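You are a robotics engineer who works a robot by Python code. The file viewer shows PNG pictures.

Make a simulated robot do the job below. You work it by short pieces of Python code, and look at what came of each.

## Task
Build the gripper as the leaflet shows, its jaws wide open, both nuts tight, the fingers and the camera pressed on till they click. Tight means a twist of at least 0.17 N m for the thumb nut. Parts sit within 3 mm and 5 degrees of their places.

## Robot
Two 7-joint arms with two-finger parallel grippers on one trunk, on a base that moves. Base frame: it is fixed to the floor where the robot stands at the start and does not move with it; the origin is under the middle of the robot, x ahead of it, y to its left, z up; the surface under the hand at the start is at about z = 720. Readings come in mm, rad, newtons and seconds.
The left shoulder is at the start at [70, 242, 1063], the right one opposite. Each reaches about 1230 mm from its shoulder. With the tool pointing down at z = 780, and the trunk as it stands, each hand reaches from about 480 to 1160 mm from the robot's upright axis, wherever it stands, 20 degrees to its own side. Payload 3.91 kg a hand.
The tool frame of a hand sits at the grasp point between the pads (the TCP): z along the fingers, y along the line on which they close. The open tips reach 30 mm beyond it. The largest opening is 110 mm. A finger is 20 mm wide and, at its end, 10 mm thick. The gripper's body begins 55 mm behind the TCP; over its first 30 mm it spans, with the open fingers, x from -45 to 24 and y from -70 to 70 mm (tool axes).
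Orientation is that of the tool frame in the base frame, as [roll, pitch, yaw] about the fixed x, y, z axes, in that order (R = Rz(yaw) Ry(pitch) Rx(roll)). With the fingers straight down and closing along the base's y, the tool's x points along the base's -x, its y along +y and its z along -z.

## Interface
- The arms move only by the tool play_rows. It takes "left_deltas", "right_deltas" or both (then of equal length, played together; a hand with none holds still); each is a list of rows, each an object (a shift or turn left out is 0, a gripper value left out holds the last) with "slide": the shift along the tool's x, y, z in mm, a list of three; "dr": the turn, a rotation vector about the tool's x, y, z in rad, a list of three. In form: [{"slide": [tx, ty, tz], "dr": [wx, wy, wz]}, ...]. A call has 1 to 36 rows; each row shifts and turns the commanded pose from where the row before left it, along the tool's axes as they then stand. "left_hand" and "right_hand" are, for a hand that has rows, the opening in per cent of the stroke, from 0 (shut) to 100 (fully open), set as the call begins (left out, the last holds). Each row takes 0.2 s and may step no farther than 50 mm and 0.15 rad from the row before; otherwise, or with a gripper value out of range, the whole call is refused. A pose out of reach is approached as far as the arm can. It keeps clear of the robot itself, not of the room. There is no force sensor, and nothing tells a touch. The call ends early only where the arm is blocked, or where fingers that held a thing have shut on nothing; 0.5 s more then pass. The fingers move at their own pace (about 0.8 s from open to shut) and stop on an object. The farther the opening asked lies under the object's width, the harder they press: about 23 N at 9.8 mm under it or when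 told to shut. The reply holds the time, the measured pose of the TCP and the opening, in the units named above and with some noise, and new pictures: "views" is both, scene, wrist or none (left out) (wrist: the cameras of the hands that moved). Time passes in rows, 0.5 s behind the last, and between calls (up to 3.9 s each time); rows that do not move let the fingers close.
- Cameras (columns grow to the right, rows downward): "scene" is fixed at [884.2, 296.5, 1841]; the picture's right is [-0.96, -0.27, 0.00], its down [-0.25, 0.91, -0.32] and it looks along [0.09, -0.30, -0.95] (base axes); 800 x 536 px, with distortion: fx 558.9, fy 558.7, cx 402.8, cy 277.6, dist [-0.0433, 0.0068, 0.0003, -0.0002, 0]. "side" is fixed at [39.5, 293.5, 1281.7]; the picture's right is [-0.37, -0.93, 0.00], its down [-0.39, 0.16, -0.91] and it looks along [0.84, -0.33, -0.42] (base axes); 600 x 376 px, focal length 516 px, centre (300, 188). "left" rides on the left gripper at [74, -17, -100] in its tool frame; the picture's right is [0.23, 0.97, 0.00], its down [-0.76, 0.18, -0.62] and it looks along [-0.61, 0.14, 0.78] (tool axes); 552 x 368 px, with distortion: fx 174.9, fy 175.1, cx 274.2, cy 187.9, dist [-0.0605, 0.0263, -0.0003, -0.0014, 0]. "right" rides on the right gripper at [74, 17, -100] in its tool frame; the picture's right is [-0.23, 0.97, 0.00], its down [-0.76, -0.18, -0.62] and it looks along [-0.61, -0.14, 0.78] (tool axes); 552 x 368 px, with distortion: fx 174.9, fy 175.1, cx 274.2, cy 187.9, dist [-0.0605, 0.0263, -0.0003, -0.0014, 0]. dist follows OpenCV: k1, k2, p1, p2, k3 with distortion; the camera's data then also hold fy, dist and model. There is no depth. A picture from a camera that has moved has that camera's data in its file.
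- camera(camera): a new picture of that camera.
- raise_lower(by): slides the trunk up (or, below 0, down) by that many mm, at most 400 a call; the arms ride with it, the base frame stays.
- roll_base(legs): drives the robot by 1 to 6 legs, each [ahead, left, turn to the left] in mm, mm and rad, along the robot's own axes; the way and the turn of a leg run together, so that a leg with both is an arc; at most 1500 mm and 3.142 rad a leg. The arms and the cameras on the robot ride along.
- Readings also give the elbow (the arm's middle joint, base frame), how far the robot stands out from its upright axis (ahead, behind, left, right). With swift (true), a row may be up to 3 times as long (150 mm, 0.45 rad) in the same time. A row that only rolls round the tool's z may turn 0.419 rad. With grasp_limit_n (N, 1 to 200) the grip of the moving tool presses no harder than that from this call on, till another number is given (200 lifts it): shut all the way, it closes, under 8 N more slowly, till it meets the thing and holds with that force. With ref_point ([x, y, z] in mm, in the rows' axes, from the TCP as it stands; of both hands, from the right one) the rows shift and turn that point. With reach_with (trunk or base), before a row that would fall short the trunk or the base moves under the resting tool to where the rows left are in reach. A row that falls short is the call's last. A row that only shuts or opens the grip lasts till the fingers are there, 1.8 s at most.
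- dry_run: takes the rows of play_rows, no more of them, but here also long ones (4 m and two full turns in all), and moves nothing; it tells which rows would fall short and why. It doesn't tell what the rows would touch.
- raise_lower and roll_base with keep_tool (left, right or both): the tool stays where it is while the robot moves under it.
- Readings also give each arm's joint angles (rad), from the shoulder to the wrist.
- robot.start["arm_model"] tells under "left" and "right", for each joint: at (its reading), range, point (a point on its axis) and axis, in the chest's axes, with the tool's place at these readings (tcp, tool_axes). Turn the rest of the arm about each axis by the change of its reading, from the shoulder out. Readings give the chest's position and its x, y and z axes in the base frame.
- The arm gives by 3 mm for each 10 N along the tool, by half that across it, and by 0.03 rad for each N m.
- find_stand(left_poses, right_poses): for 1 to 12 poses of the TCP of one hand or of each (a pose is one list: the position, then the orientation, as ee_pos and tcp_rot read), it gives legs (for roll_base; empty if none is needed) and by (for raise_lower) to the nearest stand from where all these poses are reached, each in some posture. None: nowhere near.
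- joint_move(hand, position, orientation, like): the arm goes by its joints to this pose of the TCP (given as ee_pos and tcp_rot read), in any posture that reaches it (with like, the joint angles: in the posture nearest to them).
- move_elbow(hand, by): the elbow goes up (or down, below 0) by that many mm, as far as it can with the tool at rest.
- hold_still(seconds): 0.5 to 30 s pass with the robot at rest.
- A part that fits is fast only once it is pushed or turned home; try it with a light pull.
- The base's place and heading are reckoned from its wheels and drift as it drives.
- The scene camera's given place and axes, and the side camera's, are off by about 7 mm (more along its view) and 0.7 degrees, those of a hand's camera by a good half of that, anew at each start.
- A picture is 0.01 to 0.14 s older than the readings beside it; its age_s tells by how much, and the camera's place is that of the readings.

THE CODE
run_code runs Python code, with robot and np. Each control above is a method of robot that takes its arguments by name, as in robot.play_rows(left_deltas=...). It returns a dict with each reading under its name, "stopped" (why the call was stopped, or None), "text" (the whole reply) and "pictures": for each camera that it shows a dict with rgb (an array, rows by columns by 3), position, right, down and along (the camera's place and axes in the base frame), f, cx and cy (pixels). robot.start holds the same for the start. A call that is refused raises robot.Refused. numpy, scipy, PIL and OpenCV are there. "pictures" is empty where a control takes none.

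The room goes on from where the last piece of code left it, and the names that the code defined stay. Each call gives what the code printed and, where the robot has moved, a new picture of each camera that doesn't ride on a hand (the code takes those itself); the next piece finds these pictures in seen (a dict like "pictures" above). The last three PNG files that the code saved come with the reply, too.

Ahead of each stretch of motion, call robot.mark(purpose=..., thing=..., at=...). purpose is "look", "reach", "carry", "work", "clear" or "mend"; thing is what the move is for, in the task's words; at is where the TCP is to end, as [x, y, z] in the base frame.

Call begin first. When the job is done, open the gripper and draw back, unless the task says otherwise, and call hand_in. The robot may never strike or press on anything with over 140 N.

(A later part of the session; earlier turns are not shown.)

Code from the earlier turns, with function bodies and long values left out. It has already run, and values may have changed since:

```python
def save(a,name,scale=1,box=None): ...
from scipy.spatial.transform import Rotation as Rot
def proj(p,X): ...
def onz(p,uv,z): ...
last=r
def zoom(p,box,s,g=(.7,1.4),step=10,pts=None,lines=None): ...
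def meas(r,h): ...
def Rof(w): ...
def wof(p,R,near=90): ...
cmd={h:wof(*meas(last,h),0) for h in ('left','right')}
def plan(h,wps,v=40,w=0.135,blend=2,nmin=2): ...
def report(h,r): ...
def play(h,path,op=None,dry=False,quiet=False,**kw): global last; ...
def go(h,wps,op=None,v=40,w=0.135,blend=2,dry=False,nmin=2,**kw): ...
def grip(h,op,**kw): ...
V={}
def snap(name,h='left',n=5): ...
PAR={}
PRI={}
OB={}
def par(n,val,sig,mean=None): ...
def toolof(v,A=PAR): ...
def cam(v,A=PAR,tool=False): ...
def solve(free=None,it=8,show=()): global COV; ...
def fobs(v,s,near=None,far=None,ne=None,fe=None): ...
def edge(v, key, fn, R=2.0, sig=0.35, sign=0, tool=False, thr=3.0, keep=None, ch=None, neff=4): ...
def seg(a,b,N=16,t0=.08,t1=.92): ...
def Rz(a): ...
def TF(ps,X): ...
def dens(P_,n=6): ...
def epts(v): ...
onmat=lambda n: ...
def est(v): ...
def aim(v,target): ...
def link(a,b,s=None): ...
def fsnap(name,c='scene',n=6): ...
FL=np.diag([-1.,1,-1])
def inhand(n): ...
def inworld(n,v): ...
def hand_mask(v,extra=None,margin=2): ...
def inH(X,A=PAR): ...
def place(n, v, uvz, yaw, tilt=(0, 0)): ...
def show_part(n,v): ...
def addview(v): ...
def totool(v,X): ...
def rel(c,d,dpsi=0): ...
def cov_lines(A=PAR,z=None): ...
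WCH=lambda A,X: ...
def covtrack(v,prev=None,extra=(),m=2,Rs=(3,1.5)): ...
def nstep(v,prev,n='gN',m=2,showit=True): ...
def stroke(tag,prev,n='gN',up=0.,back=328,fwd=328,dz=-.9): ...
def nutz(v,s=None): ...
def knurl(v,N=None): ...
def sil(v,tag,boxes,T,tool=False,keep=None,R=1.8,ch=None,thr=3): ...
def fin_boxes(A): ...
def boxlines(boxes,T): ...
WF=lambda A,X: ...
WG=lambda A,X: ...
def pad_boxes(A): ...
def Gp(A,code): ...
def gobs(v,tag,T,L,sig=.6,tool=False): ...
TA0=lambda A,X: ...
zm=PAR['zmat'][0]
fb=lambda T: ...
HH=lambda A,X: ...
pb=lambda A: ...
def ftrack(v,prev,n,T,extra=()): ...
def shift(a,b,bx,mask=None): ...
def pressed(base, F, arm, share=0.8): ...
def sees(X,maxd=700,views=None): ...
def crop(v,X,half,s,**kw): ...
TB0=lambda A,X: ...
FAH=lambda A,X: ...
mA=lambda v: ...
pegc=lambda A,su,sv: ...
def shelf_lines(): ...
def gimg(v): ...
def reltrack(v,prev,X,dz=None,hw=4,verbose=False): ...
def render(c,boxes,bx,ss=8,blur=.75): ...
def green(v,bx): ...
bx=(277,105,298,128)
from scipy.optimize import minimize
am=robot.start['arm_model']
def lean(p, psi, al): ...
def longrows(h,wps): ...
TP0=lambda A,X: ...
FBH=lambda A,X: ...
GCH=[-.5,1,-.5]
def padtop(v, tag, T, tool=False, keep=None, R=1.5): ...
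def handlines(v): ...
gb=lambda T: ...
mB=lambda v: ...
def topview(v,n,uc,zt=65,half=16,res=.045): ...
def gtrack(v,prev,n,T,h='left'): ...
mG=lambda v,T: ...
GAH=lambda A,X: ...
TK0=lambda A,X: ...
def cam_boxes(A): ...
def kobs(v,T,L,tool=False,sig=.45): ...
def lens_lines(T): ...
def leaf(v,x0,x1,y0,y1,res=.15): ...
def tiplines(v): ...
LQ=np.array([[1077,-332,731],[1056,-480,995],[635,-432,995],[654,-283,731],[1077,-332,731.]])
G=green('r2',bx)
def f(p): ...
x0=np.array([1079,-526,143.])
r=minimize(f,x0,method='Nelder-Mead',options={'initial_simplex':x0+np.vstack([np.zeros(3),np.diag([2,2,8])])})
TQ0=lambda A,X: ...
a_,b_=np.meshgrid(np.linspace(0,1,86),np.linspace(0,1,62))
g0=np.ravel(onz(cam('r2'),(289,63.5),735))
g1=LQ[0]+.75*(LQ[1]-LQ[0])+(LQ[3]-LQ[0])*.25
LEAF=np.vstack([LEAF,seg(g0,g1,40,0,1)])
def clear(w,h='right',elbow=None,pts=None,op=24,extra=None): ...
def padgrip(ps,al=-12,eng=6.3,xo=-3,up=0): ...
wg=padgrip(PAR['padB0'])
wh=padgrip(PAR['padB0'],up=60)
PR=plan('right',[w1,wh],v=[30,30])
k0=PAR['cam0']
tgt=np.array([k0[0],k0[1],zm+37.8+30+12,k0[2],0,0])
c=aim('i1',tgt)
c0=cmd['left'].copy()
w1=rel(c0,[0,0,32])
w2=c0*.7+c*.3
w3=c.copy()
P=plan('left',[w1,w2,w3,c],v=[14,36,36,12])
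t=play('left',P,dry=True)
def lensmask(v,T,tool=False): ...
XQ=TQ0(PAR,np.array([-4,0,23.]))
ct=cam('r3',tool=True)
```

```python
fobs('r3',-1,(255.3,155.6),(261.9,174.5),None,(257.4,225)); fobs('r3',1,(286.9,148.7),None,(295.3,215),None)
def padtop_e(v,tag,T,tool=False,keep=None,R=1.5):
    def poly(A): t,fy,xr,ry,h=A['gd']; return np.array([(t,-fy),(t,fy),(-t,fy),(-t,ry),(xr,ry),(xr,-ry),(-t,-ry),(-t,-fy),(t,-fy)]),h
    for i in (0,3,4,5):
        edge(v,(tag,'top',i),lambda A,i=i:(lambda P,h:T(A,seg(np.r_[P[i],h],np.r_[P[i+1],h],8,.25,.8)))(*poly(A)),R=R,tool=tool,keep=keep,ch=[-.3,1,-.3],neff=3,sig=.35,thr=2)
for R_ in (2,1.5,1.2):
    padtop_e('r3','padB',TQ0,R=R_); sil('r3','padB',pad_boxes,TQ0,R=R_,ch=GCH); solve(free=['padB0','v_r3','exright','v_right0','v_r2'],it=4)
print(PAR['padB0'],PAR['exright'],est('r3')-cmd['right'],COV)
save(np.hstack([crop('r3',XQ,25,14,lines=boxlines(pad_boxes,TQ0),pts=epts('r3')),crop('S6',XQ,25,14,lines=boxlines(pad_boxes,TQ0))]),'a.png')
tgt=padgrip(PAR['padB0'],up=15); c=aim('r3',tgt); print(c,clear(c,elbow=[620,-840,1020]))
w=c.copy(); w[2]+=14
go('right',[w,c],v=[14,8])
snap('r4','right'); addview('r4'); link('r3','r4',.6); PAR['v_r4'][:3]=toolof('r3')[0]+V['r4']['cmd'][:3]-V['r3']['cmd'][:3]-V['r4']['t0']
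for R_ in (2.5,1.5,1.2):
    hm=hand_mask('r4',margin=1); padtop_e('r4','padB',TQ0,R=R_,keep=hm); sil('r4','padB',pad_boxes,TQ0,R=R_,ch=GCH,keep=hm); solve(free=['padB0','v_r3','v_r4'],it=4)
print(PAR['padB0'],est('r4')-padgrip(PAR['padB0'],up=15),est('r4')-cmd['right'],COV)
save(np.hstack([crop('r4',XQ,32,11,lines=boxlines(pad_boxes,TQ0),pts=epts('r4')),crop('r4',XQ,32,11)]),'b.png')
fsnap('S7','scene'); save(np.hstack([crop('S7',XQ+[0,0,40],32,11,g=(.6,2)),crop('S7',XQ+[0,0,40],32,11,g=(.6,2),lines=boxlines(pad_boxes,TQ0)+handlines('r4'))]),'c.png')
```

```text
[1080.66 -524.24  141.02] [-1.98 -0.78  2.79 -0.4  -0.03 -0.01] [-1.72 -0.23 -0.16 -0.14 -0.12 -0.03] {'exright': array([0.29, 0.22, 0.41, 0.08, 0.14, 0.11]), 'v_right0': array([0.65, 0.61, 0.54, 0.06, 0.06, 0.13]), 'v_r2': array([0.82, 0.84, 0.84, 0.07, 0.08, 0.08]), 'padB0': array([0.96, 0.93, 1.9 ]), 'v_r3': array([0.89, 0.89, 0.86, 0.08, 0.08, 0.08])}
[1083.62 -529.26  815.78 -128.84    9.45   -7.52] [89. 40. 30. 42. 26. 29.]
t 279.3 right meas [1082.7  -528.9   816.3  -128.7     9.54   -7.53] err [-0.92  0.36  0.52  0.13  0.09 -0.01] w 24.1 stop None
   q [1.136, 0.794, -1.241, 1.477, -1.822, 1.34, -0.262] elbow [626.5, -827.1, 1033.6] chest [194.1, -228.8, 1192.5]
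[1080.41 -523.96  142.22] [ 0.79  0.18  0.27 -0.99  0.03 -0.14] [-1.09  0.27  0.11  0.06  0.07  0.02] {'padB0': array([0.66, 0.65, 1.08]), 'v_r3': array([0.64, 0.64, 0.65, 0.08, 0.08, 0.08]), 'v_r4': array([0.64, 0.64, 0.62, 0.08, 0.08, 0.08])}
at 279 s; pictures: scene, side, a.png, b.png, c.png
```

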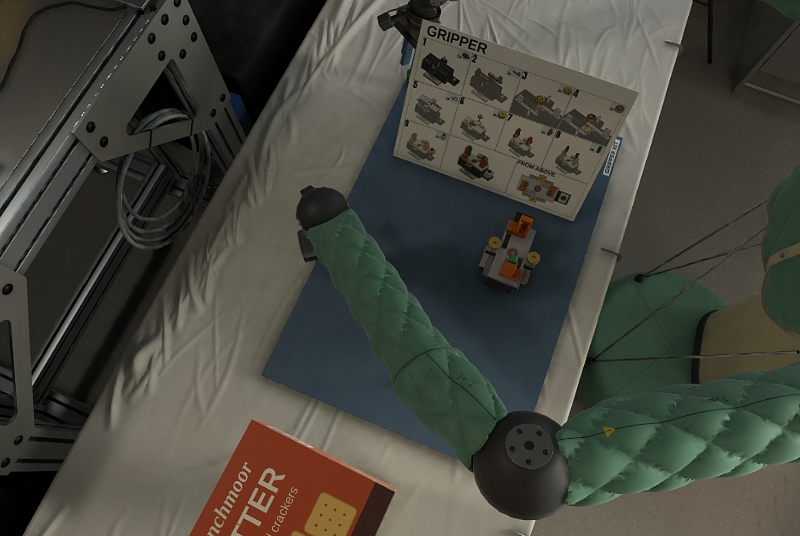

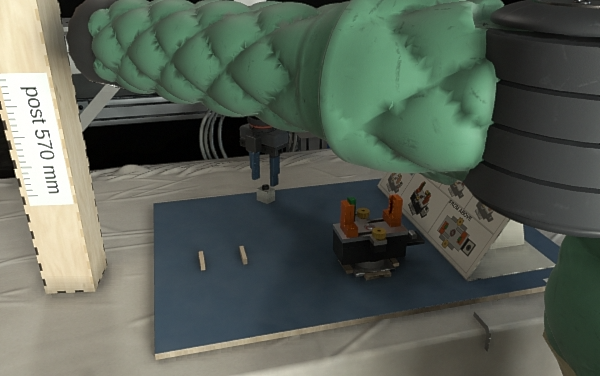

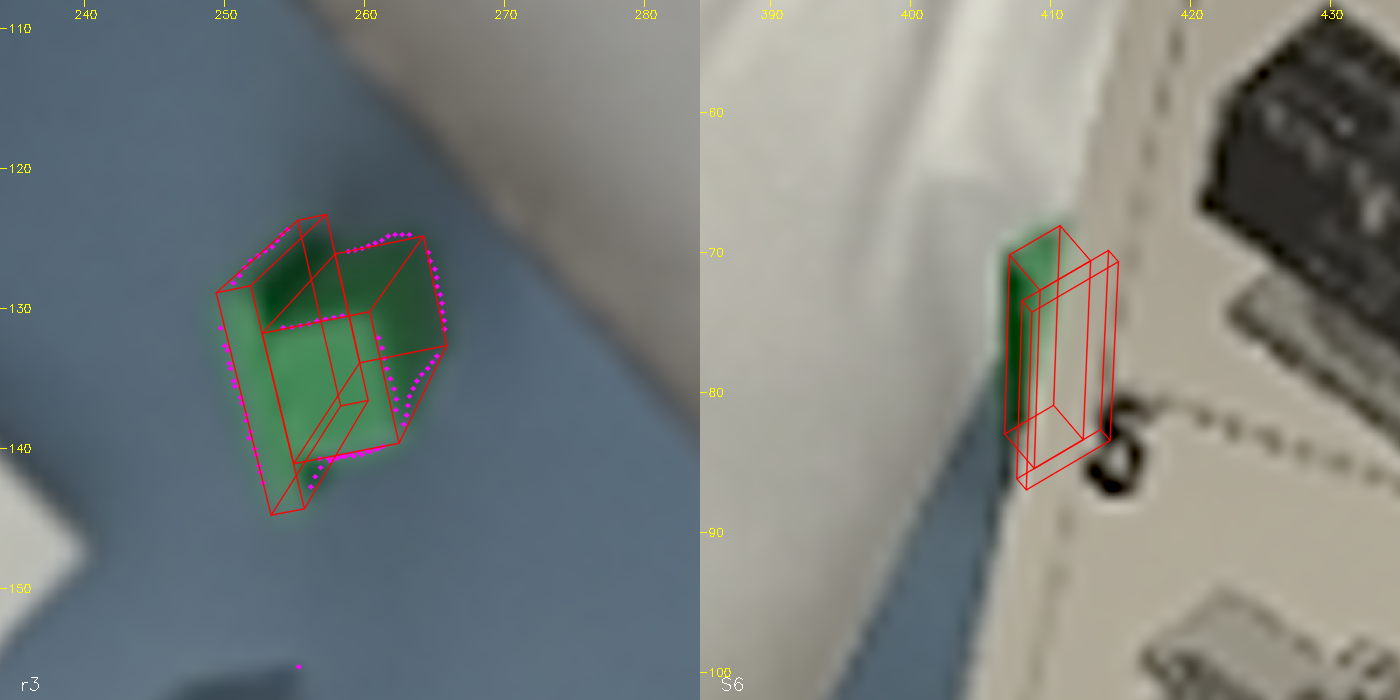

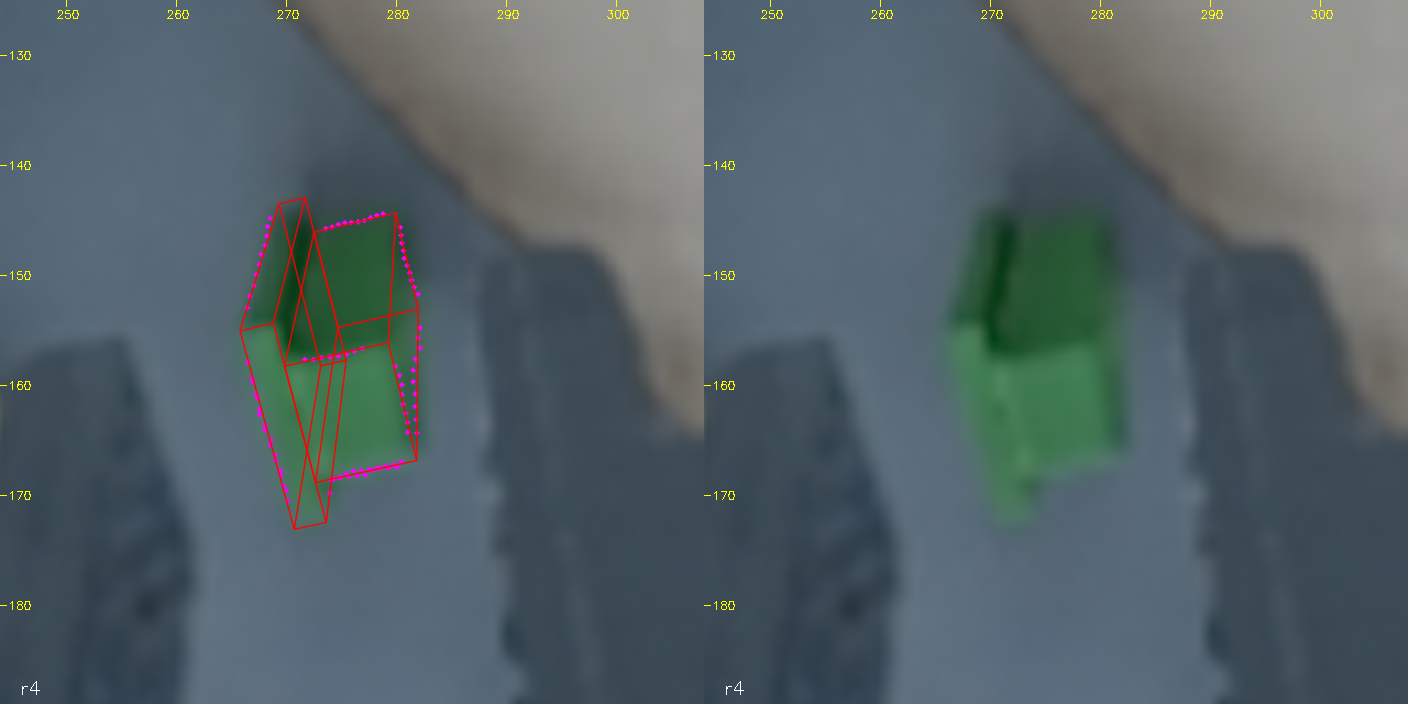

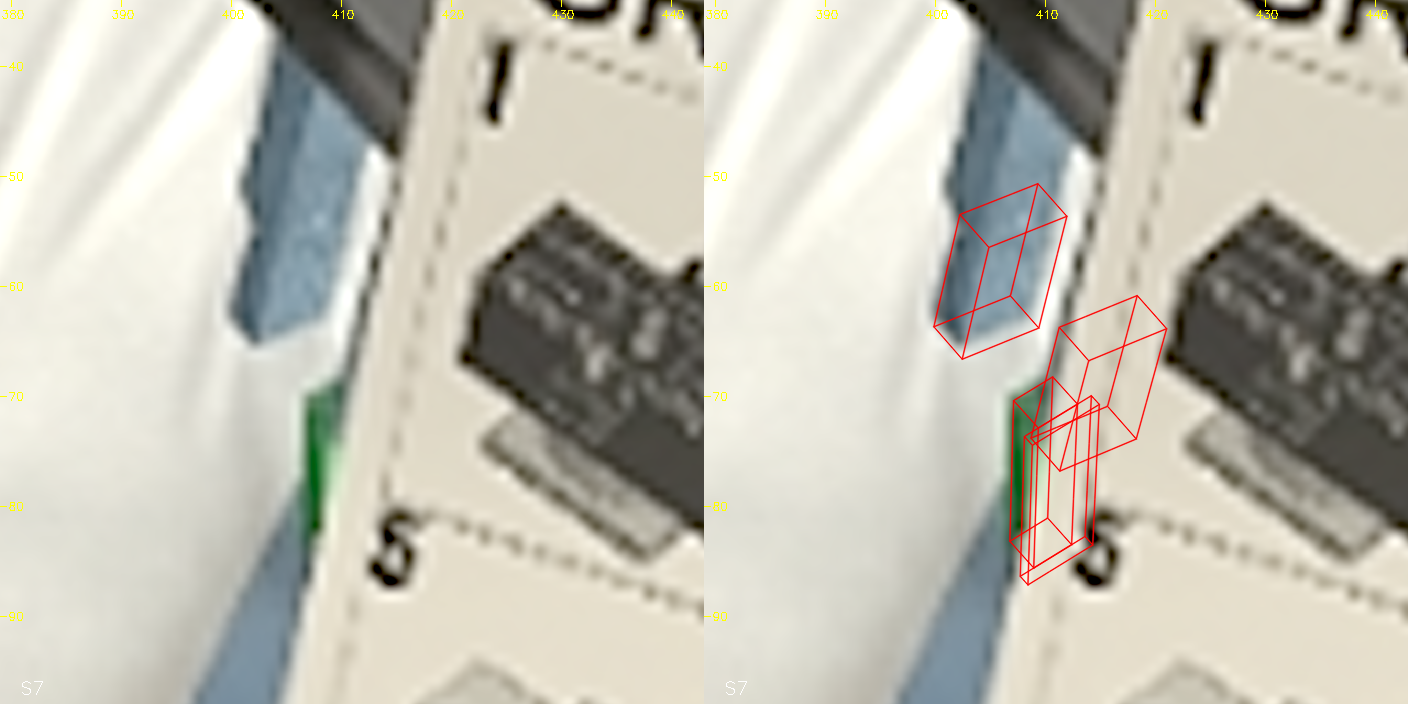

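```python
par('soff',[0,0],1.)
def tipw(A,v,x,s): t,R=toolof(v,A); return t+R@np.array([x*A['fw'][0],s*(V[v]['w']/2+A['fw'][1]+.3),30])
OB[('c','s7')]={'raw':lambda A:(proj(cam('S7',A),np.array([tipw(A,'r4',1,1),TQ0(A,np.array([A['gd'][2],-A['gd'][3],A['gd'][4]]))]))+A['soff']-np.array([(402.3,65.7),(406.65,69.9)])).ravel()/.2}
print(OB[('c','s7')]['raw'](PAR)*.2)
solve(free=['padB0','v_r3','v_r4','soff'],show=['padB0','soff']); print(OB[('c','s7')]['raw'](PAR)*.2,est('r4')-cmd['right'],COV['v_r4'])
tgt=padgrip(PAR['padB0'],eng=6.8); c=aim('r4',tgt); print(c,clear(c,elbow=[626,-827,1030]))
go('right',[c],op=20,v=6)
snap('r5','right'); addview('r5'); link('r4','r5',.4); PAR['v_r5'][:3]=toolof('r4')[0]+V['r5']['cmd'][:3]-V['r4']['cmd'][:3]-V['r5']['t0']; PRI['v_r5'][1][:3]=3
for R_ in (2.5,1.5,1.2):
    hm=hand_mask('r5',margin=1); padtop_e('r5','padB',TQ0,R=R_,keep=hm); sil('r5','padB',pad_boxes,TQ0,R=R_,ch=GCH,keep=hm); solve(free=['padB0','v_r3','v_r4','v_r5','soff'],it=4)
e=est('r5')-padgrip(PAR['padB0'],eng=6.8); print(PAR['padB0'],e,'in tool',e[:3]@Rof(est('r5')),est('r5')-cmd['right'])
save(np.hstack([crop('r5',XQ,32,11,lines=boxlines(pad_boxes,TQ0),pts=epts('r5')),crop('r5',XQ,32,11)]),'b.png')
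fsnap('S8','scene'); save(np.hstack([crop('S8',XQ+[0,0,30],22,16,g=(.7,1.6)),crop('S8',XQ+[0,0,30],22,16,g=(.7,1.6),lines=boxlines(pad_boxes,TQ0)+handlines('r5'))]),'c.png')
```

```text
[0.01 0.64 0.45 0.48]
padB0 [1080.48 -524.02  142.32] +- [0.63 0.63 1.06]
soff [-0.21 -0.52] +- [0.3  0.27]
[-0.21  0.09  0.22 -0.07] [-1.05  0.19  0.07  0.06  0.07  0.01] [0.62 0.63 0.52 0.08 0.08 0.08]
[1082.88 -529.42  800.05 -127.74    9.43   -7.35] [97. 49. 38. 47. 29. 29.]
t 280.6 right meas [1082.9  -528.1   800.6  -127.87    9.3    -7.27] err [ 0.02  1.32  0.55 -0.12 -0.13  0.08] w 19.8 stop None
   q [1.124, 0.787, -1.25, 1.464, -1.831, 1.326, -0.281] elbow [625.9, -825.7, 1026.2] chest [194.1, -228.7, 1192.5]
[1080.47 -524.    142.26] [ 0.34  0.29 -0.1  -0.2  -0.21  0.03] in tool [0.41 0.09 0.19] [-0.72  0.49 -0.03 -0.2  -0.15  0.03]
at 281 s; pictures: scene, side, b.png, c.png
```

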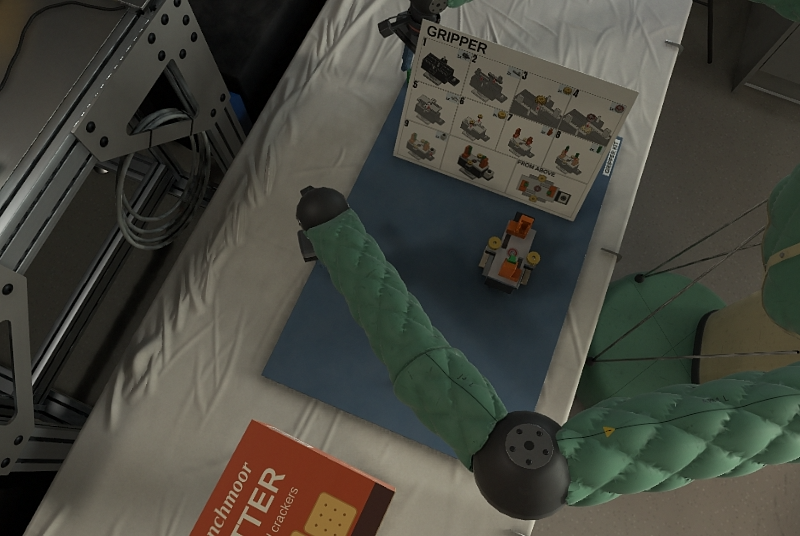

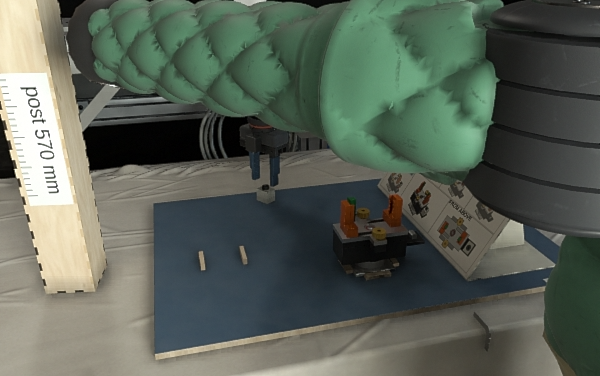

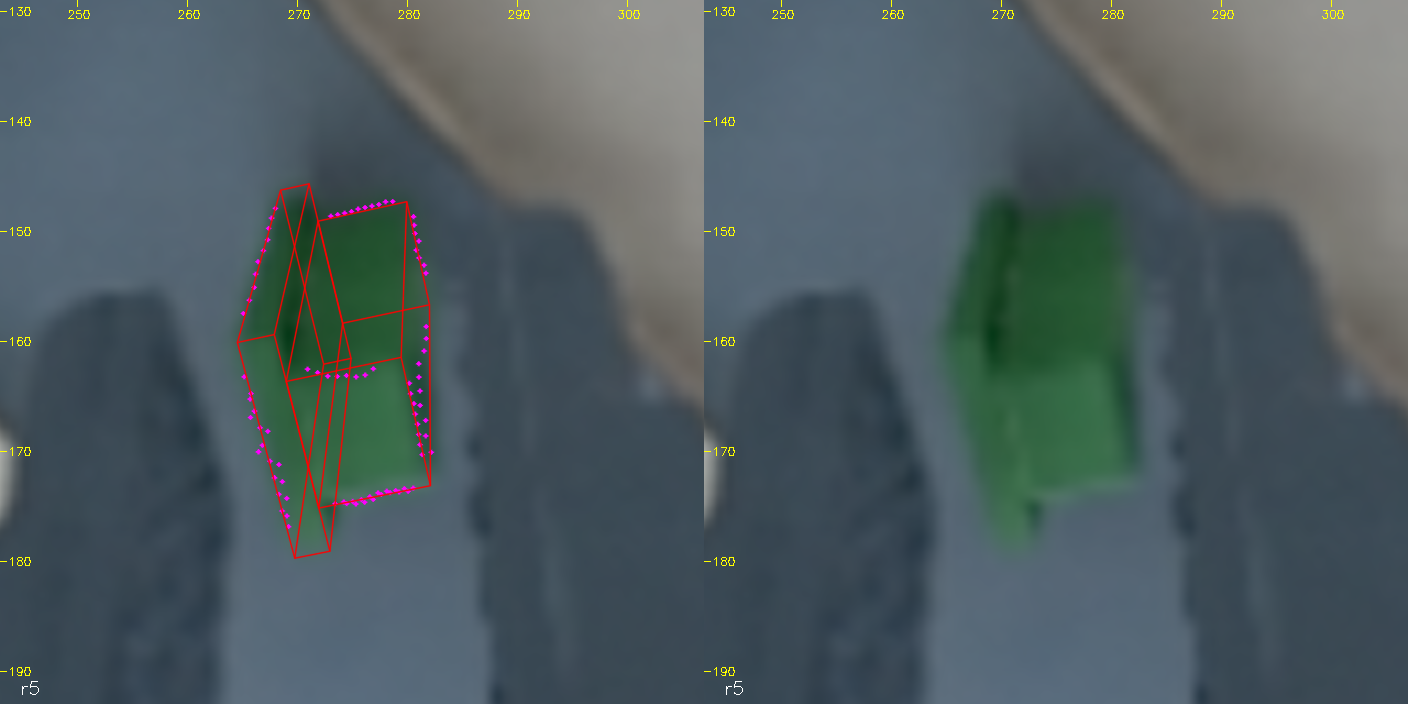

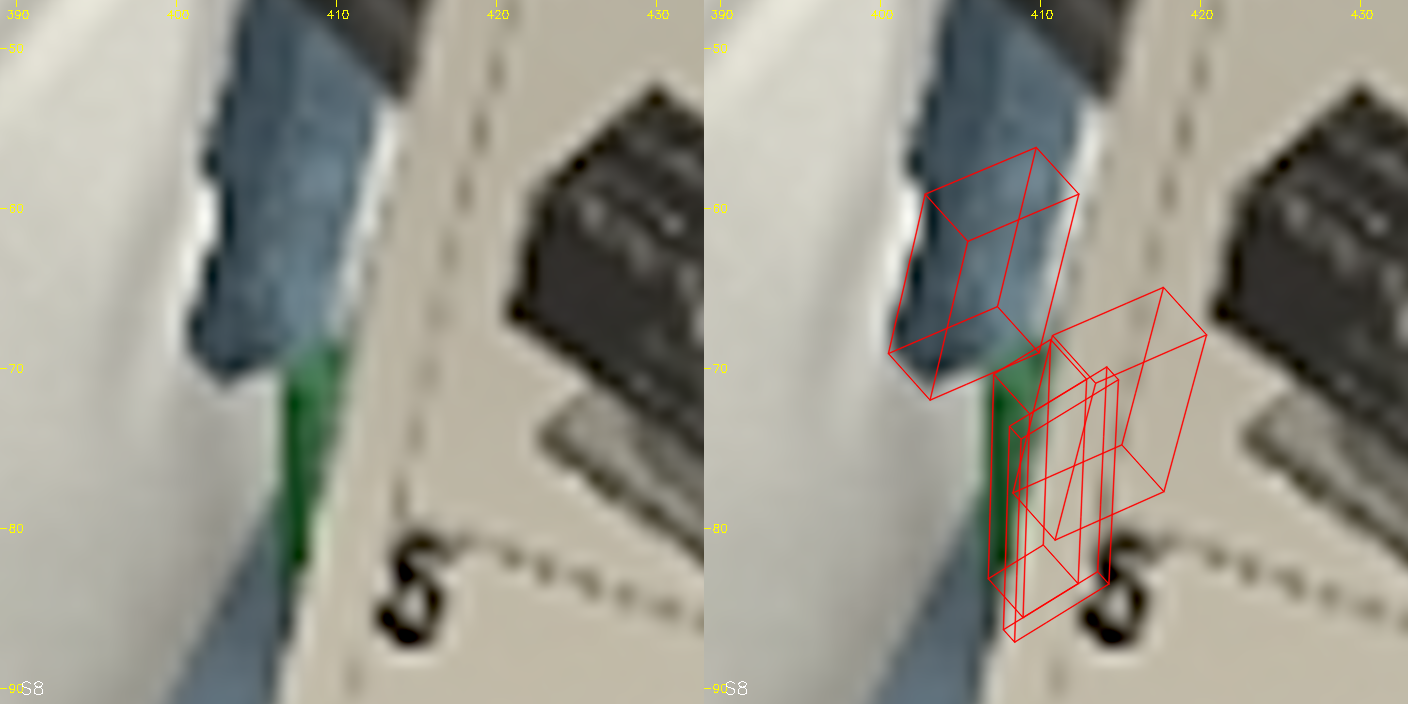

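```python
grip('right',0)
snap('r6','right'); addview('r6'); link('r5','r6',.15); PAR['v_r6'][:3]=toolof('r5')[0]-V['r6']['t0']; PRI['v_r6'][1][:3]=3
t,R=toolof('r6'); o=TQ0(PAR,np.zeros(3)); Rp=FL@R.T@Rz(PAR['padB0'][2]); pp=FL@R.T@(o-t); yaw=-90; rvv=np.degrees(Rot.from_matrix(Rp@Rz(yaw).T).as_rotvec()); print(pp,rvv)
par('gGB',[pp[0],-4.3,pp[2],-90,0,rvv[1]],[1,.3,.5,.5,.4,.4]); TGB=inhand('gGB')
OB[('c','matGB')]={'raw':lambda A:(inworld('gGB','r6')(A,np.array([[-4,6,0],[-4,-6,0.]]))[:,2]-A['zmat'][0])/.05}
for R_ in (2,1.2):
    hm=hand_mask('r6',margin=0); sil('r6','padB',pad_boxes,TGB,tool=True,keep=hm,R=R_,ch=GCH); padtop_e('r6','padB',TGB,True,hm,R_); solve(free=['v_r6','gGB'],it=4,show=['gGB'])
save(np.hstack([zoom(cam('r6',tool=True),(245,130,305,190),12,lines=boxlines(pad_boxes,TGB),pts=epts('r6')),zoom(cam('r6'),(245,130,305,190),12)]),'a.png')
def FK(h,q):
    m=am[h]; P=np.array(m['point'],float); Ax=np.array(m['axis'],float); t=np.array(m['tcp'],float); R=np.array(m['tool_axes'],float).T
    for i in range(7):
        Q=Rot.from_rotvec(Ax[i]*(q[i]-m['at'][i])).as_matrix(); P[i+1:]=(P[i+1:]-P[i])@Q.T+P[i]; Ax[i+1:]=Ax[i+1:]@Q.T; t=Q@(t-P[i])+P[i]; R=Q@R
    C=np.array(last['chest position']); CA=np.array(last['chest axes']).reshape(3,3).T
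    return P@CA.T+C,Ax@CA.T,CA@t+C,CA@R
def simik(h,q,path,Wt=np.ones(7)):
    q=np.array(q,float); out=[]
    for w in path:
        for _ in range(4):
            P,Ax,t,R=FK(h,q); J=np.vstack([np.cross(Ax,t-P).T/1000,Ax.T]); e=np.r_[(w[:3]-t)/1000,Rot.from_matrix(Rof(w)@R.T).as_rotvec()]
            q+=Wt*(np.linalg.pinv(J*Wt)@e)*(.5 if _==0 else 1)
        out.append((q.copy(),FK(h,q)[0][3]))
    return out
print(FK('right',last['right_joint angles'])[0][3],last['right_elbow'])
print('pred',simik('right',V['r2']['q'],PR)[-1],'true',V['r3']['q'])
print('pred',simik('left',V['j8']['q'],P)[-1],'true',V['k1']['q'])
```

```text
t 281.2 right meas [1081.2  -529.7   799.4  -127.89    9.45   -7.54] err [-1.68 -0.28 -0.65 -0.15  0.02 -0.19] w 11.1 stop None
   q [1.122, 0.791, -1.248, 1.466, -1.831, 1.321, -0.283] elbow [625.7, -826.2, 1028.8] chest [194.0, -228.8, 1192.5]
[ 11.6   -4.55 -67.85] [ -0.17 -12.08   0.14]
gGB [ 11.41  -4.49 -67.88 -89.93   0.15 -11.91] +- [0.23 0.23 0.14 0.5  0.37 0.24]
gGB [ 11.39  -4.47 -67.89 -89.94   0.12 -11.91] +- [0.22 0.23 0.14 0.5  0.38 0.23]
[ 626.65 -828.59 1026.64] [625.7, -826.2, 1028.8]
pred (array([ 1.03,  0.76, -0.98,  1.45, -1.91,  1.51, -0.37]), array([ 621.46, -817.6 ,  994.84])) true [1.178, 0.829, -1.223, 1.485, -1.78, 1.391, -0.314]
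pred (array([ 1.56,  0.52, -1.93,  1.29, -1.47,  1.21, -0.29]), array([ 738.08,  253.91, 1174.64])) true [1.573, 0.527, -1.937, 1.325, -1.487, 1.21, -0.279]
at 281 s; pictures: scene, side, a.png
```

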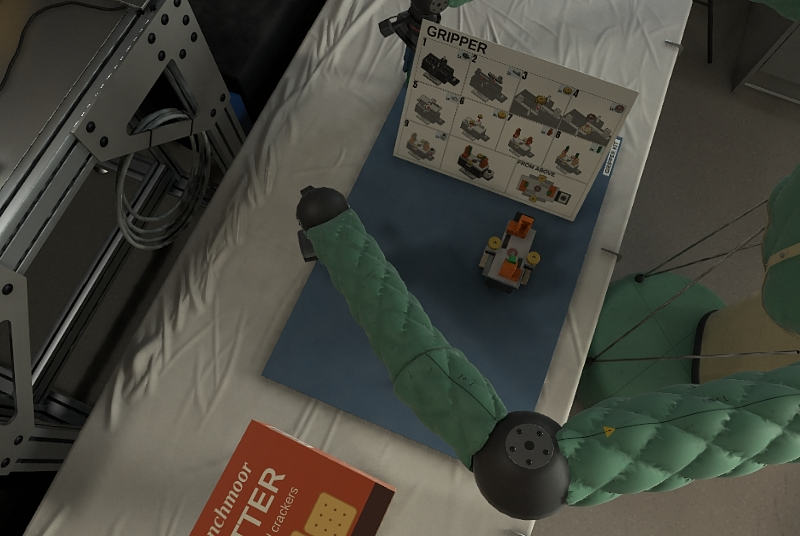

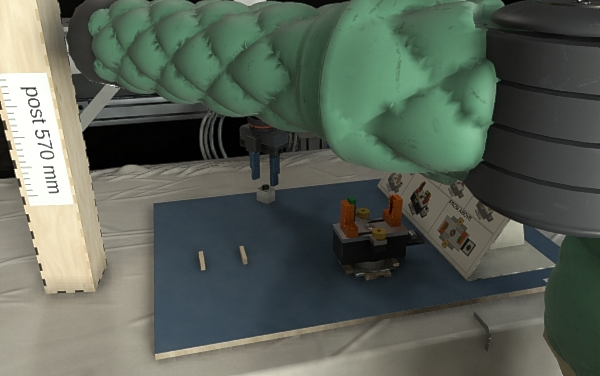

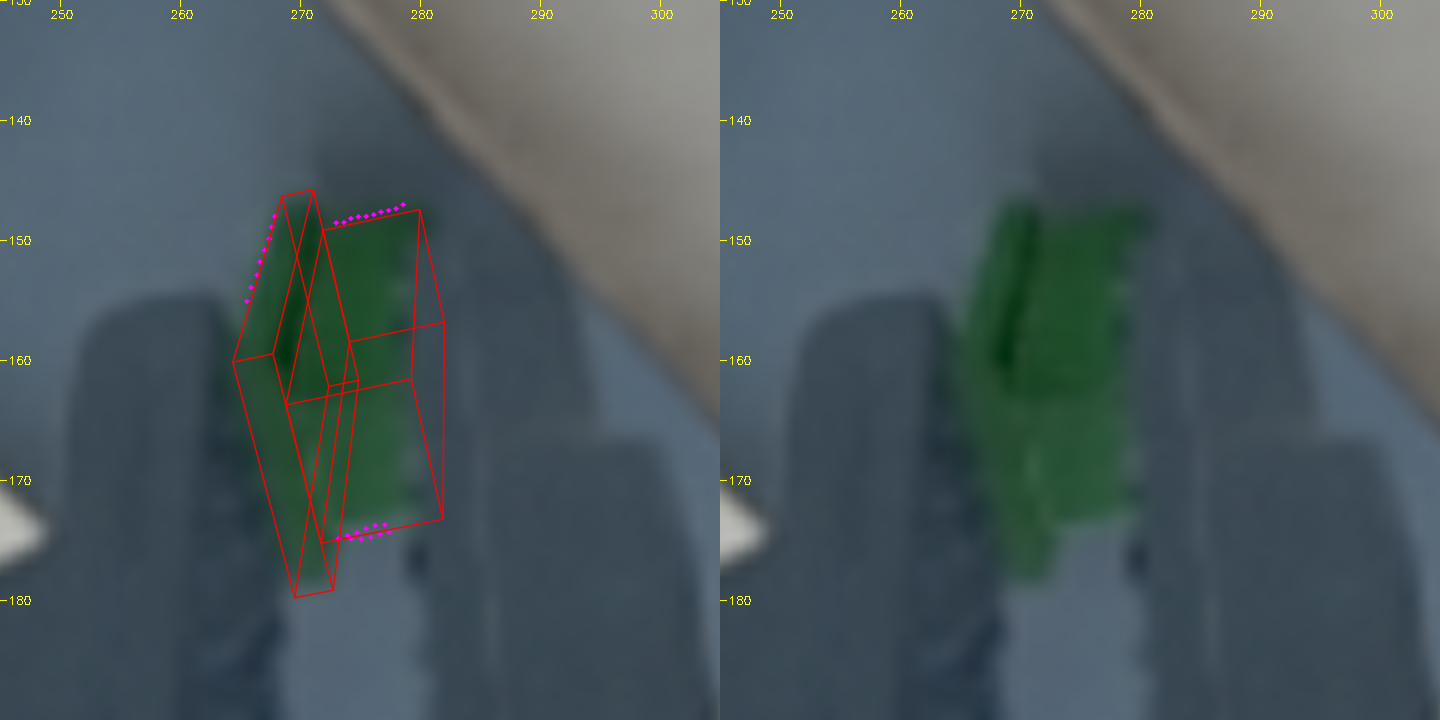

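```python
cH=place('gGB','r6',[45.2-1.7,.2,72],0); cH[3]=(cH[3]+180)%360-180; print(cH)
c0=cmd['right'].copy()
def via(p,f):
    psi=c0[3]+(cH[3]-c0[3])*f; return lean(p,psi,-12)
wps=[c0+[1,-2,25,0,0,0],via([1100,-555,900],.03),via([1108,-530,1010],.2),via([1098,-420,1030],.4),via([1000,-300,1010],.65),via([860,-220,980],.88),cH+[8,0,18,0,0,0],cH]
PC=plan('right',wps,v=[16,30,34,34,36,36,28,10]); PD=np.array([cH-[0,0,k,0,0,0] for k in (15,30,45)])
def capd(a,b,r,pts=LEAF): a,b=np.array(a,float),np.array(b,float); t=np.clip((pts-a)@(b-a)/((b-a)@(b-a)),0,1); return round(np.linalg.norm(pts-a-t[:,None]*(b-a),axis=1).min()-r)
S=simik('right',last['right_joint angles'],np.vstack([PC,PD])); sh=FK('right',last['right_joint angles'])[0][1]
for w,(q,e) in zip(np.vstack([PC,PD]),S): print(w.round()[:4],clear(w,elbow=e,extra=([-14,-8,20],[22,8,72])),capd(sh,e,65),e.round(),q.round(2))
play('right',PC,dry=True)
```

```text
[ 770.96 -181.53  943.58   -6.79    1.33   12.02]
[1083. -530.  804. -128.] [ 96.  47.  37.  46.  29.  29. 114.] 242 [ 633. -821. 1024.] [ 1.12  0.77 -1.25  1.43 -1.82  1.32 -0.3 ]
[1084. -531.  816. -128.] [ 91.  42.  32.  42.  28.  30. 116.] 243 [ 633. -823. 1029.] [ 1.13  0.78 -1.25  1.44 -1.82  1.34 -0.3 ]
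[1087. -535.  836. -127.] [ 85.  36.  26.  40.  30.  39. 115.] 246 [ 634. -825. 1038.] [ 1.15  0.78 -1.24  1.44 -1.8   1.36 -0.32]
[1092. -543.  862. -126.] [ 80.  31.  27.  45.  39.  57. 111.] 248 [ 637. -828. 1049.] [ 1.18  0.79 -1.23  1.43 -1.78  1.39 -0.35]
[1097. -550.  889. -124.] [ 75.  26.  33.  58.  55.  80. 107.] 250 [ 640. -829. 1061.] [ 1.21  0.79 -1.22  1.42 -1.76  1.43 -0.39]
[1101. -550.  919. -120.] [ 64.  24.  37.  73.  71. 101.  95.] 251 [ 645. -827. 1073.] [ 1.24  0.79 -1.21  1.42 -1.73  1.47 -0.46]
[1104. -544.  951. -115.] [ 55.  26.  55.  89.  90. 123.  78.] 250 [ 653. -823. 1086.] [ 1.28  0.78 -1.2   1.41 -1.7   1.51 -0.55]
[1106. -536.  982. -109.] [ 47.  51.  83. 111. 112. 148.  63.] 248 [ 662. -817. 1099.] [ 1.31  0.76 -1.2   1.4  -1.67  1.56 -0.65]
[1107. -521. 1006. -102.] [ 34.  71. 102. 128. 126. 162.  50.] 245 [ 671. -807. 1109.] [ 1.34  0.74 -1.19  1.39 -1.64  1.6  -0.74]
[1105. -494. 1017.  -96.] [ 22.  78. 108. 136. 128. 162.  41.] 237 [ 683. -793. 1113.] [ 1.36  0.71 -1.2   1.38 -1.63  1.63 -0.82]
[1102. -462. 1022.  -89.] [ 20.  78. 108. 143. 129. 157.  34.] 227 [ 696. -777. 1115.] [ 1.37  0.67 -1.2   1.38 -1.61  1.65 -0.9 ]
[1096. -430. 1027.  -82.] [ 39.  77. 107. 152. 133. 153.  36.] 218 [ 707. -760. 1117.] [ 1.38  0.63 -1.21  1.39 -1.6   1.67 -0.98]
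[1082. -402. 1027.  -75.] [ 59.  76. 104. 159. 136. 146.  49.] 212 [ 713. -750. 1115.] [ 1.38  0.61 -1.22  1.42 -1.59  1.68 -1.05]
[1061. -375. 1022.  -68.] [ 75.  76. 102. 167. 139. 137.  66.] 207 [ 716. -744. 1111.] [ 1.37  0.6  -1.22  1.47 -1.58  1.69 -1.1 ]
[1039. -348. 1018.  -61.] [ 91.  81. 105. 178. 147. 128.  84.] 202 [ 719. -737. 1107.] [ 1.36  0.58 -1.23  1.51 -1.57  1.7  -1.16]
[1018. -322. 1014.  -55.] [108.  91. 114. 191. 158. 119. 102.] 195 [ 723. -729. 1103.] [ 1.36  0.57 -1.24  1.55 -1.56  1.71 -1.21]
[ 993. -299. 1008.  -48.] [121. 102. 126. 203. 169. 110. 116.] 190 [ 726. -722. 1098.] [ 1.35  0.55 -1.25  1.6  -1.56  1.72 -1.26]
[ 965. -280. 1002.  -42.] [130. 112. 136. 211. 178. 102. 126.] 186 [ 727. -719. 1093.] [ 1.34  0.54 -1.26  1.66 -1.55  1.72 -1.3 ]
[ 935. -263.  996.  -36.] [138. 121. 147. 219. 186.  94. 134.] 183 [ 727. -715. 1088.] [ 1.33  0.54 -1.27  1.72 -1.55  1.73 -1.33]
[ 906. -246.  990.  -30.] [145. 131. 159. 227. 195.  86. 142.] 178 [ 729. -710. 1082.] [ 1.32  0.53 -1.28  1.78 -1.55  1.74 -1.37]
[ 877. -230.  984.  -25.] [153. 142. 172. 235. 205.  78. 150.] 172 [ 731. -703. 1077.] [ 1.31  0.51 -1.29  1.83 -1.55  1.74 -1.41]
[ 850. -215.  978.  -20.] [160. 151. 183. 242. 214.  71. 157.] 166 [ 733. -696. 1072.] [ 1.3   0.5  -1.3   1.87 -1.55  1.75 -1.43]
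[ 825. -204.  972.  -15.] [165. 159. 192. 247. 221.  64. 162.] 160 [ 735. -689. 1067.] [ 1.3   0.49 -1.31  1.91 -1.55  1.75 -1.46]
[ 802. -192.  967.  -11.] [169. 167. 201. 252. 228.  57. 166.] 154 [ 737. -681. 1063.] [ 1.29  0.47 -1.33  1.95 -1.55  1.75 -1.48]
[ 784. -184.  960.   -8.] [171. 171. 206. 254. 231.  51. 168.] 148 [ 739. -675. 1058.] [ 1.28  0.46 -1.34  1.97 -1.56  1.75 -1.49]
[ 775. -182.  952.   -7.] [169. 170. 205. 251. 229.  44. 166.] 146 [ 738. -673. 1053.] [ 1.27  0.45 -1.35  1.99 -1.57  1.75 -1.5 ]
[ 772. -182.  946.   -7.] [166. 166. 201. 248. 226.  39. 162.] 145 [ 737. -674. 1049.] [ 1.27  0.46 -1.35  1.99 -1.58  1.74 -1.49]
[ 771. -182.  944.   -7.] [164. 165. 200. 247. 225.  38. 161.] 145 [ 736. -674. 1048.] [ 1.26  0.46 -1.36  1.99 -1.58  1.74 -1.49]
[ 771. -182.  929.   -7.] [157. 158. 193. 239. 217.  27. 154.] 144 [ 733. -675. 1041.] [ 1.25  0.46 -1.37  1.99 -1.6   1.73 -1.5 ]
[ 771. -182.  914.   -7.] [149. 150. 185. 232. 210.  17. 146.] 142 [ 731. -676. 1033.] [ 1.23  0.46 -1.38  1.99 -1.62  1.71 -1.51]
[ 771. -182.  899.   -7.] [142. 143. 178. 224. 202.   6. 139.] 141 [ 728. -676. 1026.] [ 1.22  0.46 -1.39  1.98 -1.64  1.7  -1.52]
28 every row is in reach
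at 281 s; pictures: scene, side
```

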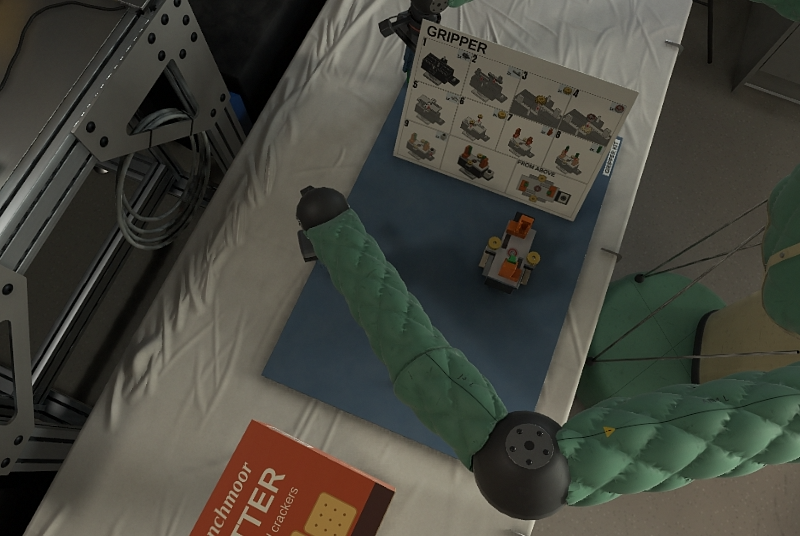

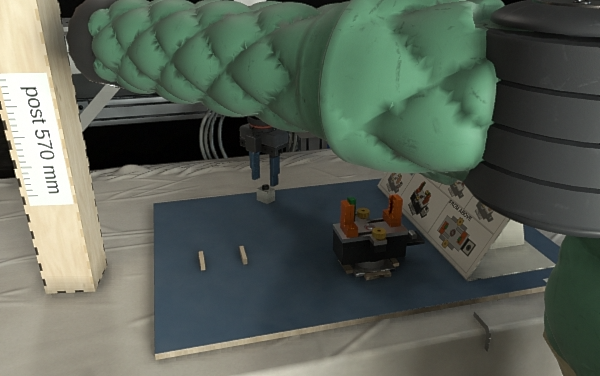

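```python
cH[2]+=4
wps=[c0+[2,-4,25,0,0,0],via([1108,-562,900],.03),via([1122,-530,1005],.2),via([1112,-420,1030],.4),via([1000,-290,1012],.65),via([860,-215,984],.88),cH+[8,0,16,0,0,0],cH]
PC=plan('right',wps,v=[16,30,34,34,36,36,28,10]); S=simik('right',last['right_joint angles'],PC)
print(np.min([clear(w,elbow=e,extra=([-14,-8,20],[22,8,72]),op=11) for w,(q,e) in zip(PC,S)],0))
t=play('right',PC,dry=True); assert 'every row' in t
robot.mark(purpose='carry',thing='second pad',at=[float(cH[0]),float(cH[1]),float(cH[2]-48)])
play('right',PC)
print(clear(wof(*meas(last,'right'),-7),elbow=last['right_elbow']),last['left_ee_pos'])
snap('r7','right'); addview('r7'); PRI['v_r7'][1][:3]=2
save(zoom(cam('r7'),(200,70,400,210),7,lines=boxlines(fin_boxes,FAH)+boxlines(fin_boxes,FBH)+[WCH(PAR,l) for l in cov_lines()]+shelf_lines()),'a.png')
save(np.hstack([zoom(cam('r7',tool=True),(245,120,305,190),12,lines=boxlines(pad_boxes,TGB)),zoom(cam('r7'),(245,120,305,190),12)]),'b.png')
```

```text
[39. 26. 28. 43. 29. 29. 48.]
28 every row is in reach
t 287.8 right meas [ 769.5  -181.3   946.5    -7.11    1.35   11.96] err [-1.46  0.23 -1.08 -0.31  0.02 -0.07] w 11.0 stop None
   q [1.274, 0.464, -1.349, 2.023, -1.574, 1.744, -1.466] elbow [732.4, -678.2, 1055.0] chest [193.6, -225.6, 1191.9]
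[166. 166. 201. 248. 226.  43.] [1105.6, -40.5, 808.6]
at 288 s; pictures: scene, side, a.png, b.png
```

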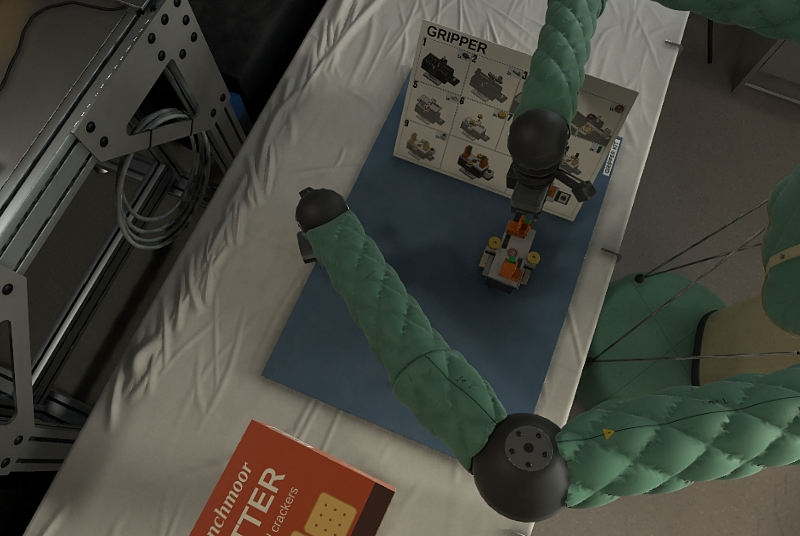

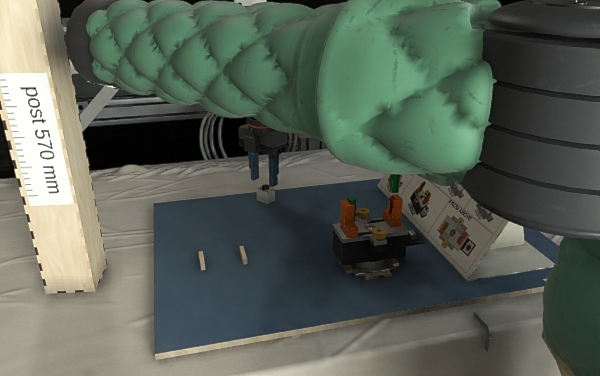

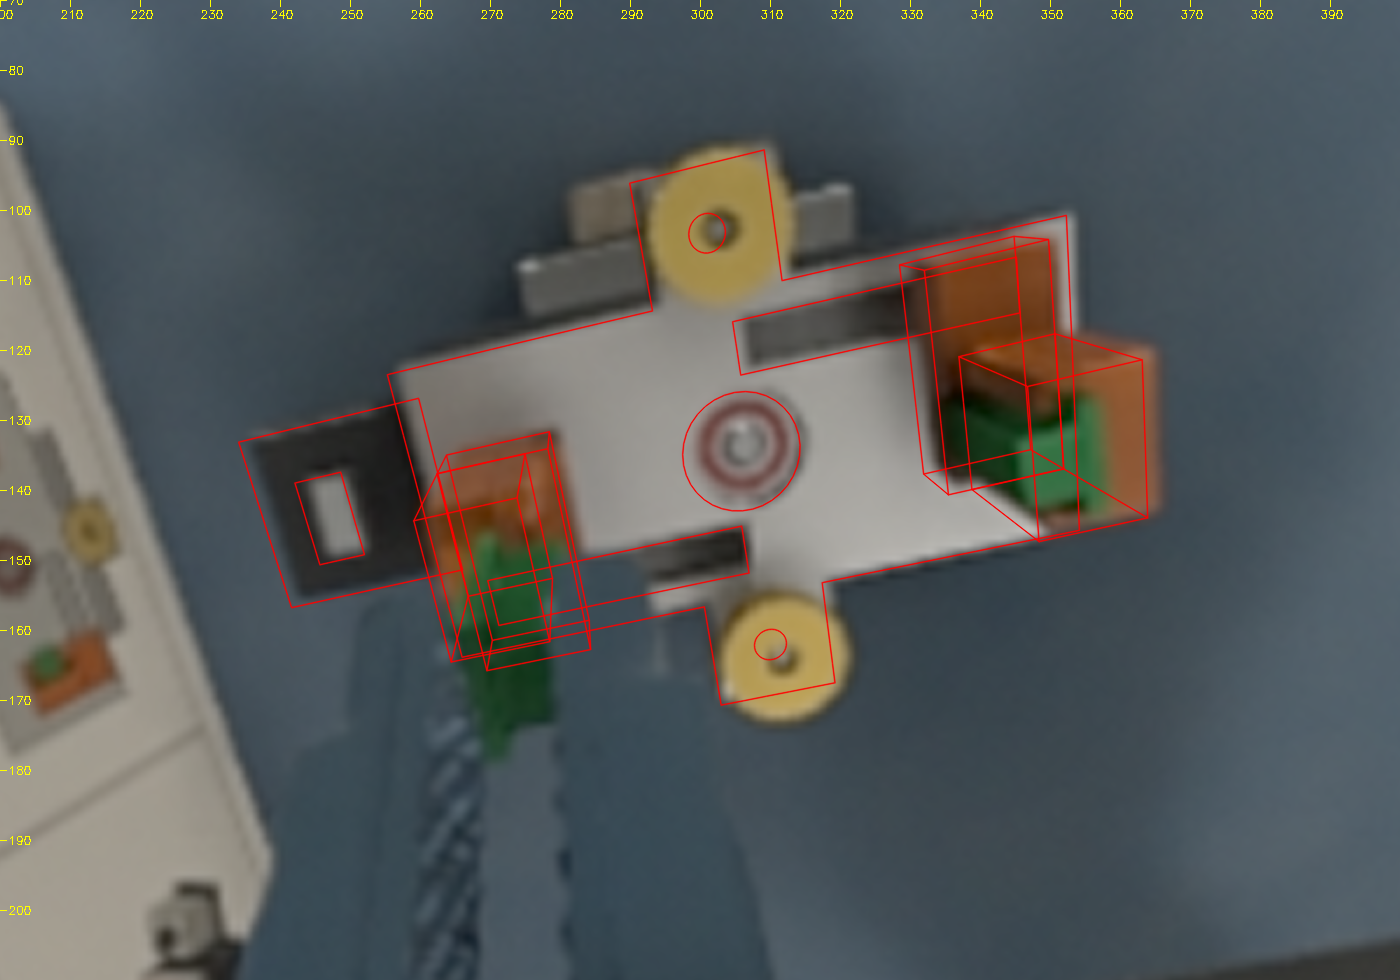

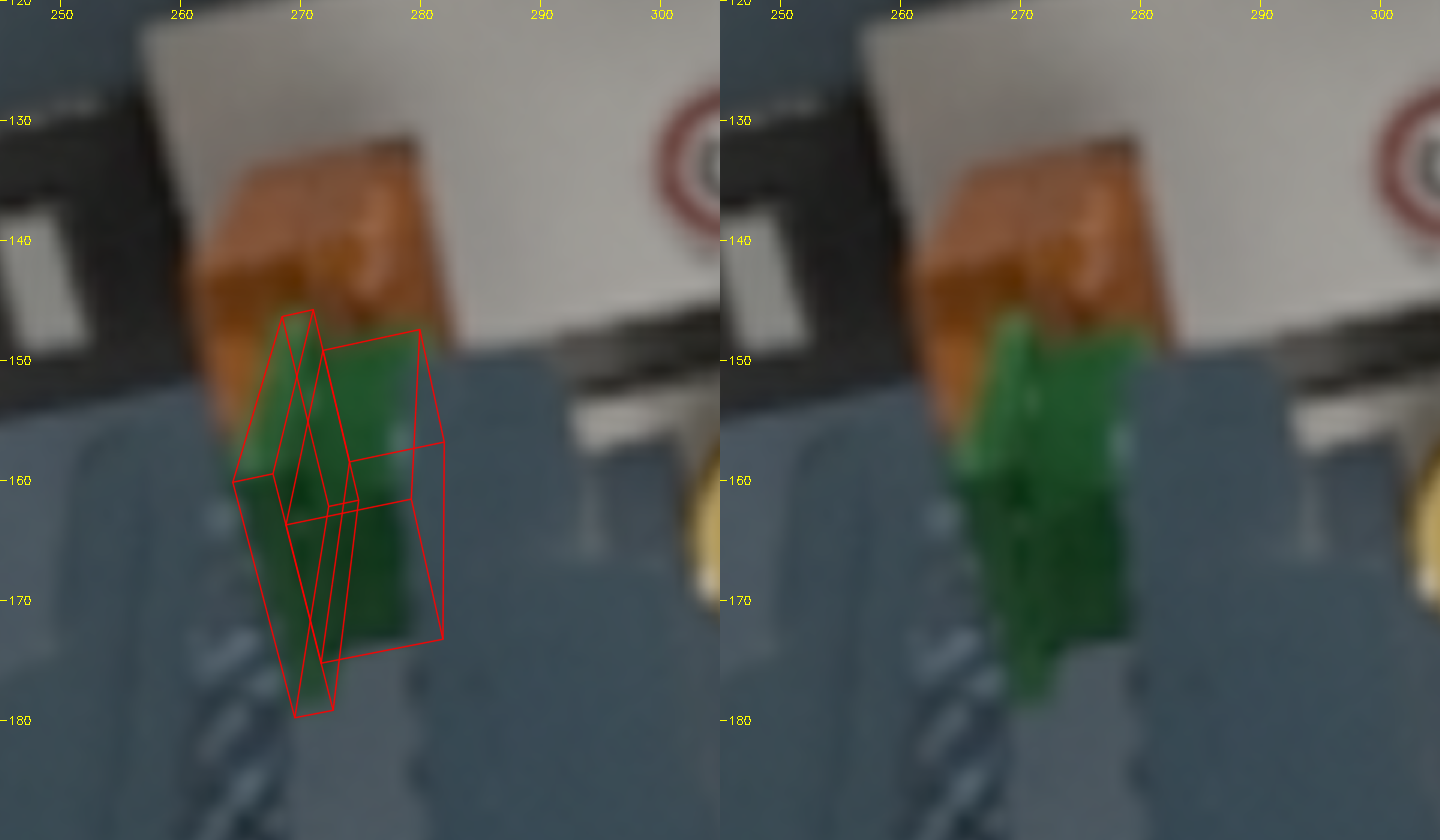

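```python
last=robot.move_elbow(hand='right',by=90); report('right',last); print(clear(wof(*meas(last,'right'),-7),elbow=last['right_elbow']))
snap('r8','right'); addview('r8'); PRI['v_r8'][1][:3]=2
mAll=lambda v:gb(TGB)+mA(v)+mB(v)+mG(v,GAH)
for v in ('r7','r8'):
    covtrack(v,None,mAll(v),Rs=(3,2,1.5)); print(est(v),est(v)-cmd['right'],COV); show_part('gGB',v)
save(topview('r8','gGB',45),'a.png')
save(zoom(cam('r8'),(200,70,400,210),7,lines=boxlines(fin_boxes,FAH)+boxlines(fin_boxes,FBH)+shelf_lines(),pts=epts('r8')),'b.png')
fsnap('D25','side'); save(np.hstack([zoom(cam('D25'),(372,165,422,230),14,g=(.6,2)),zoom(cam('D25'),(372,165,422,230),14,g=(.6,2),lines=boxlines(pad_boxes,inworld('gGB','r8'))+[(l,(0,255,255)) for l in boxlines(fin_boxes,FBH)])]),'c.png')
```

```text
t 288.9 right meas [ 769.3  -181.1   946.4    -7.11    1.35   11.96] err [-1.66  0.43 -1.18 -0.31  0.02 -0.07] w 11.0 stop None
   q [1.47, 0.483, -1.564, 2.023, -1.471, 1.555, -1.475] elbow [746.4, -683.7, 1142.6] chest [193.4, -225.4, 1192.0]
[166. 166. 202. 248. 226.  91.]
[ 769.83 -182.58  947.88   -7.05    1.31   11.89] [-1.13 -1.05  0.3  -0.26 -0.02 -0.13] {'v_r7': array([0.24, 0.25, 0.51, 0.08, 0.08, 0.07])}
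gGB r7 uvz [45.12 -0.09 76.36] yaw -0.09 z axis (deg) [-0.04  0.05]
[ 769.6  -182.35  947.66   -7.04    1.31   11.89] [-1.35 -0.82  0.08 -0.25 -0.02 -0.13] {'v_r8': array([0.24, 0.25, 0.51, 0.08, 0.08, 0.07])}
gGB r8 uvz [44.92 -0.33 76.14] yaw -0.08 z axis (deg) [-0.05  0.05]
at 289 s; pictures: scene, side, a.png, b.png, c.png
```

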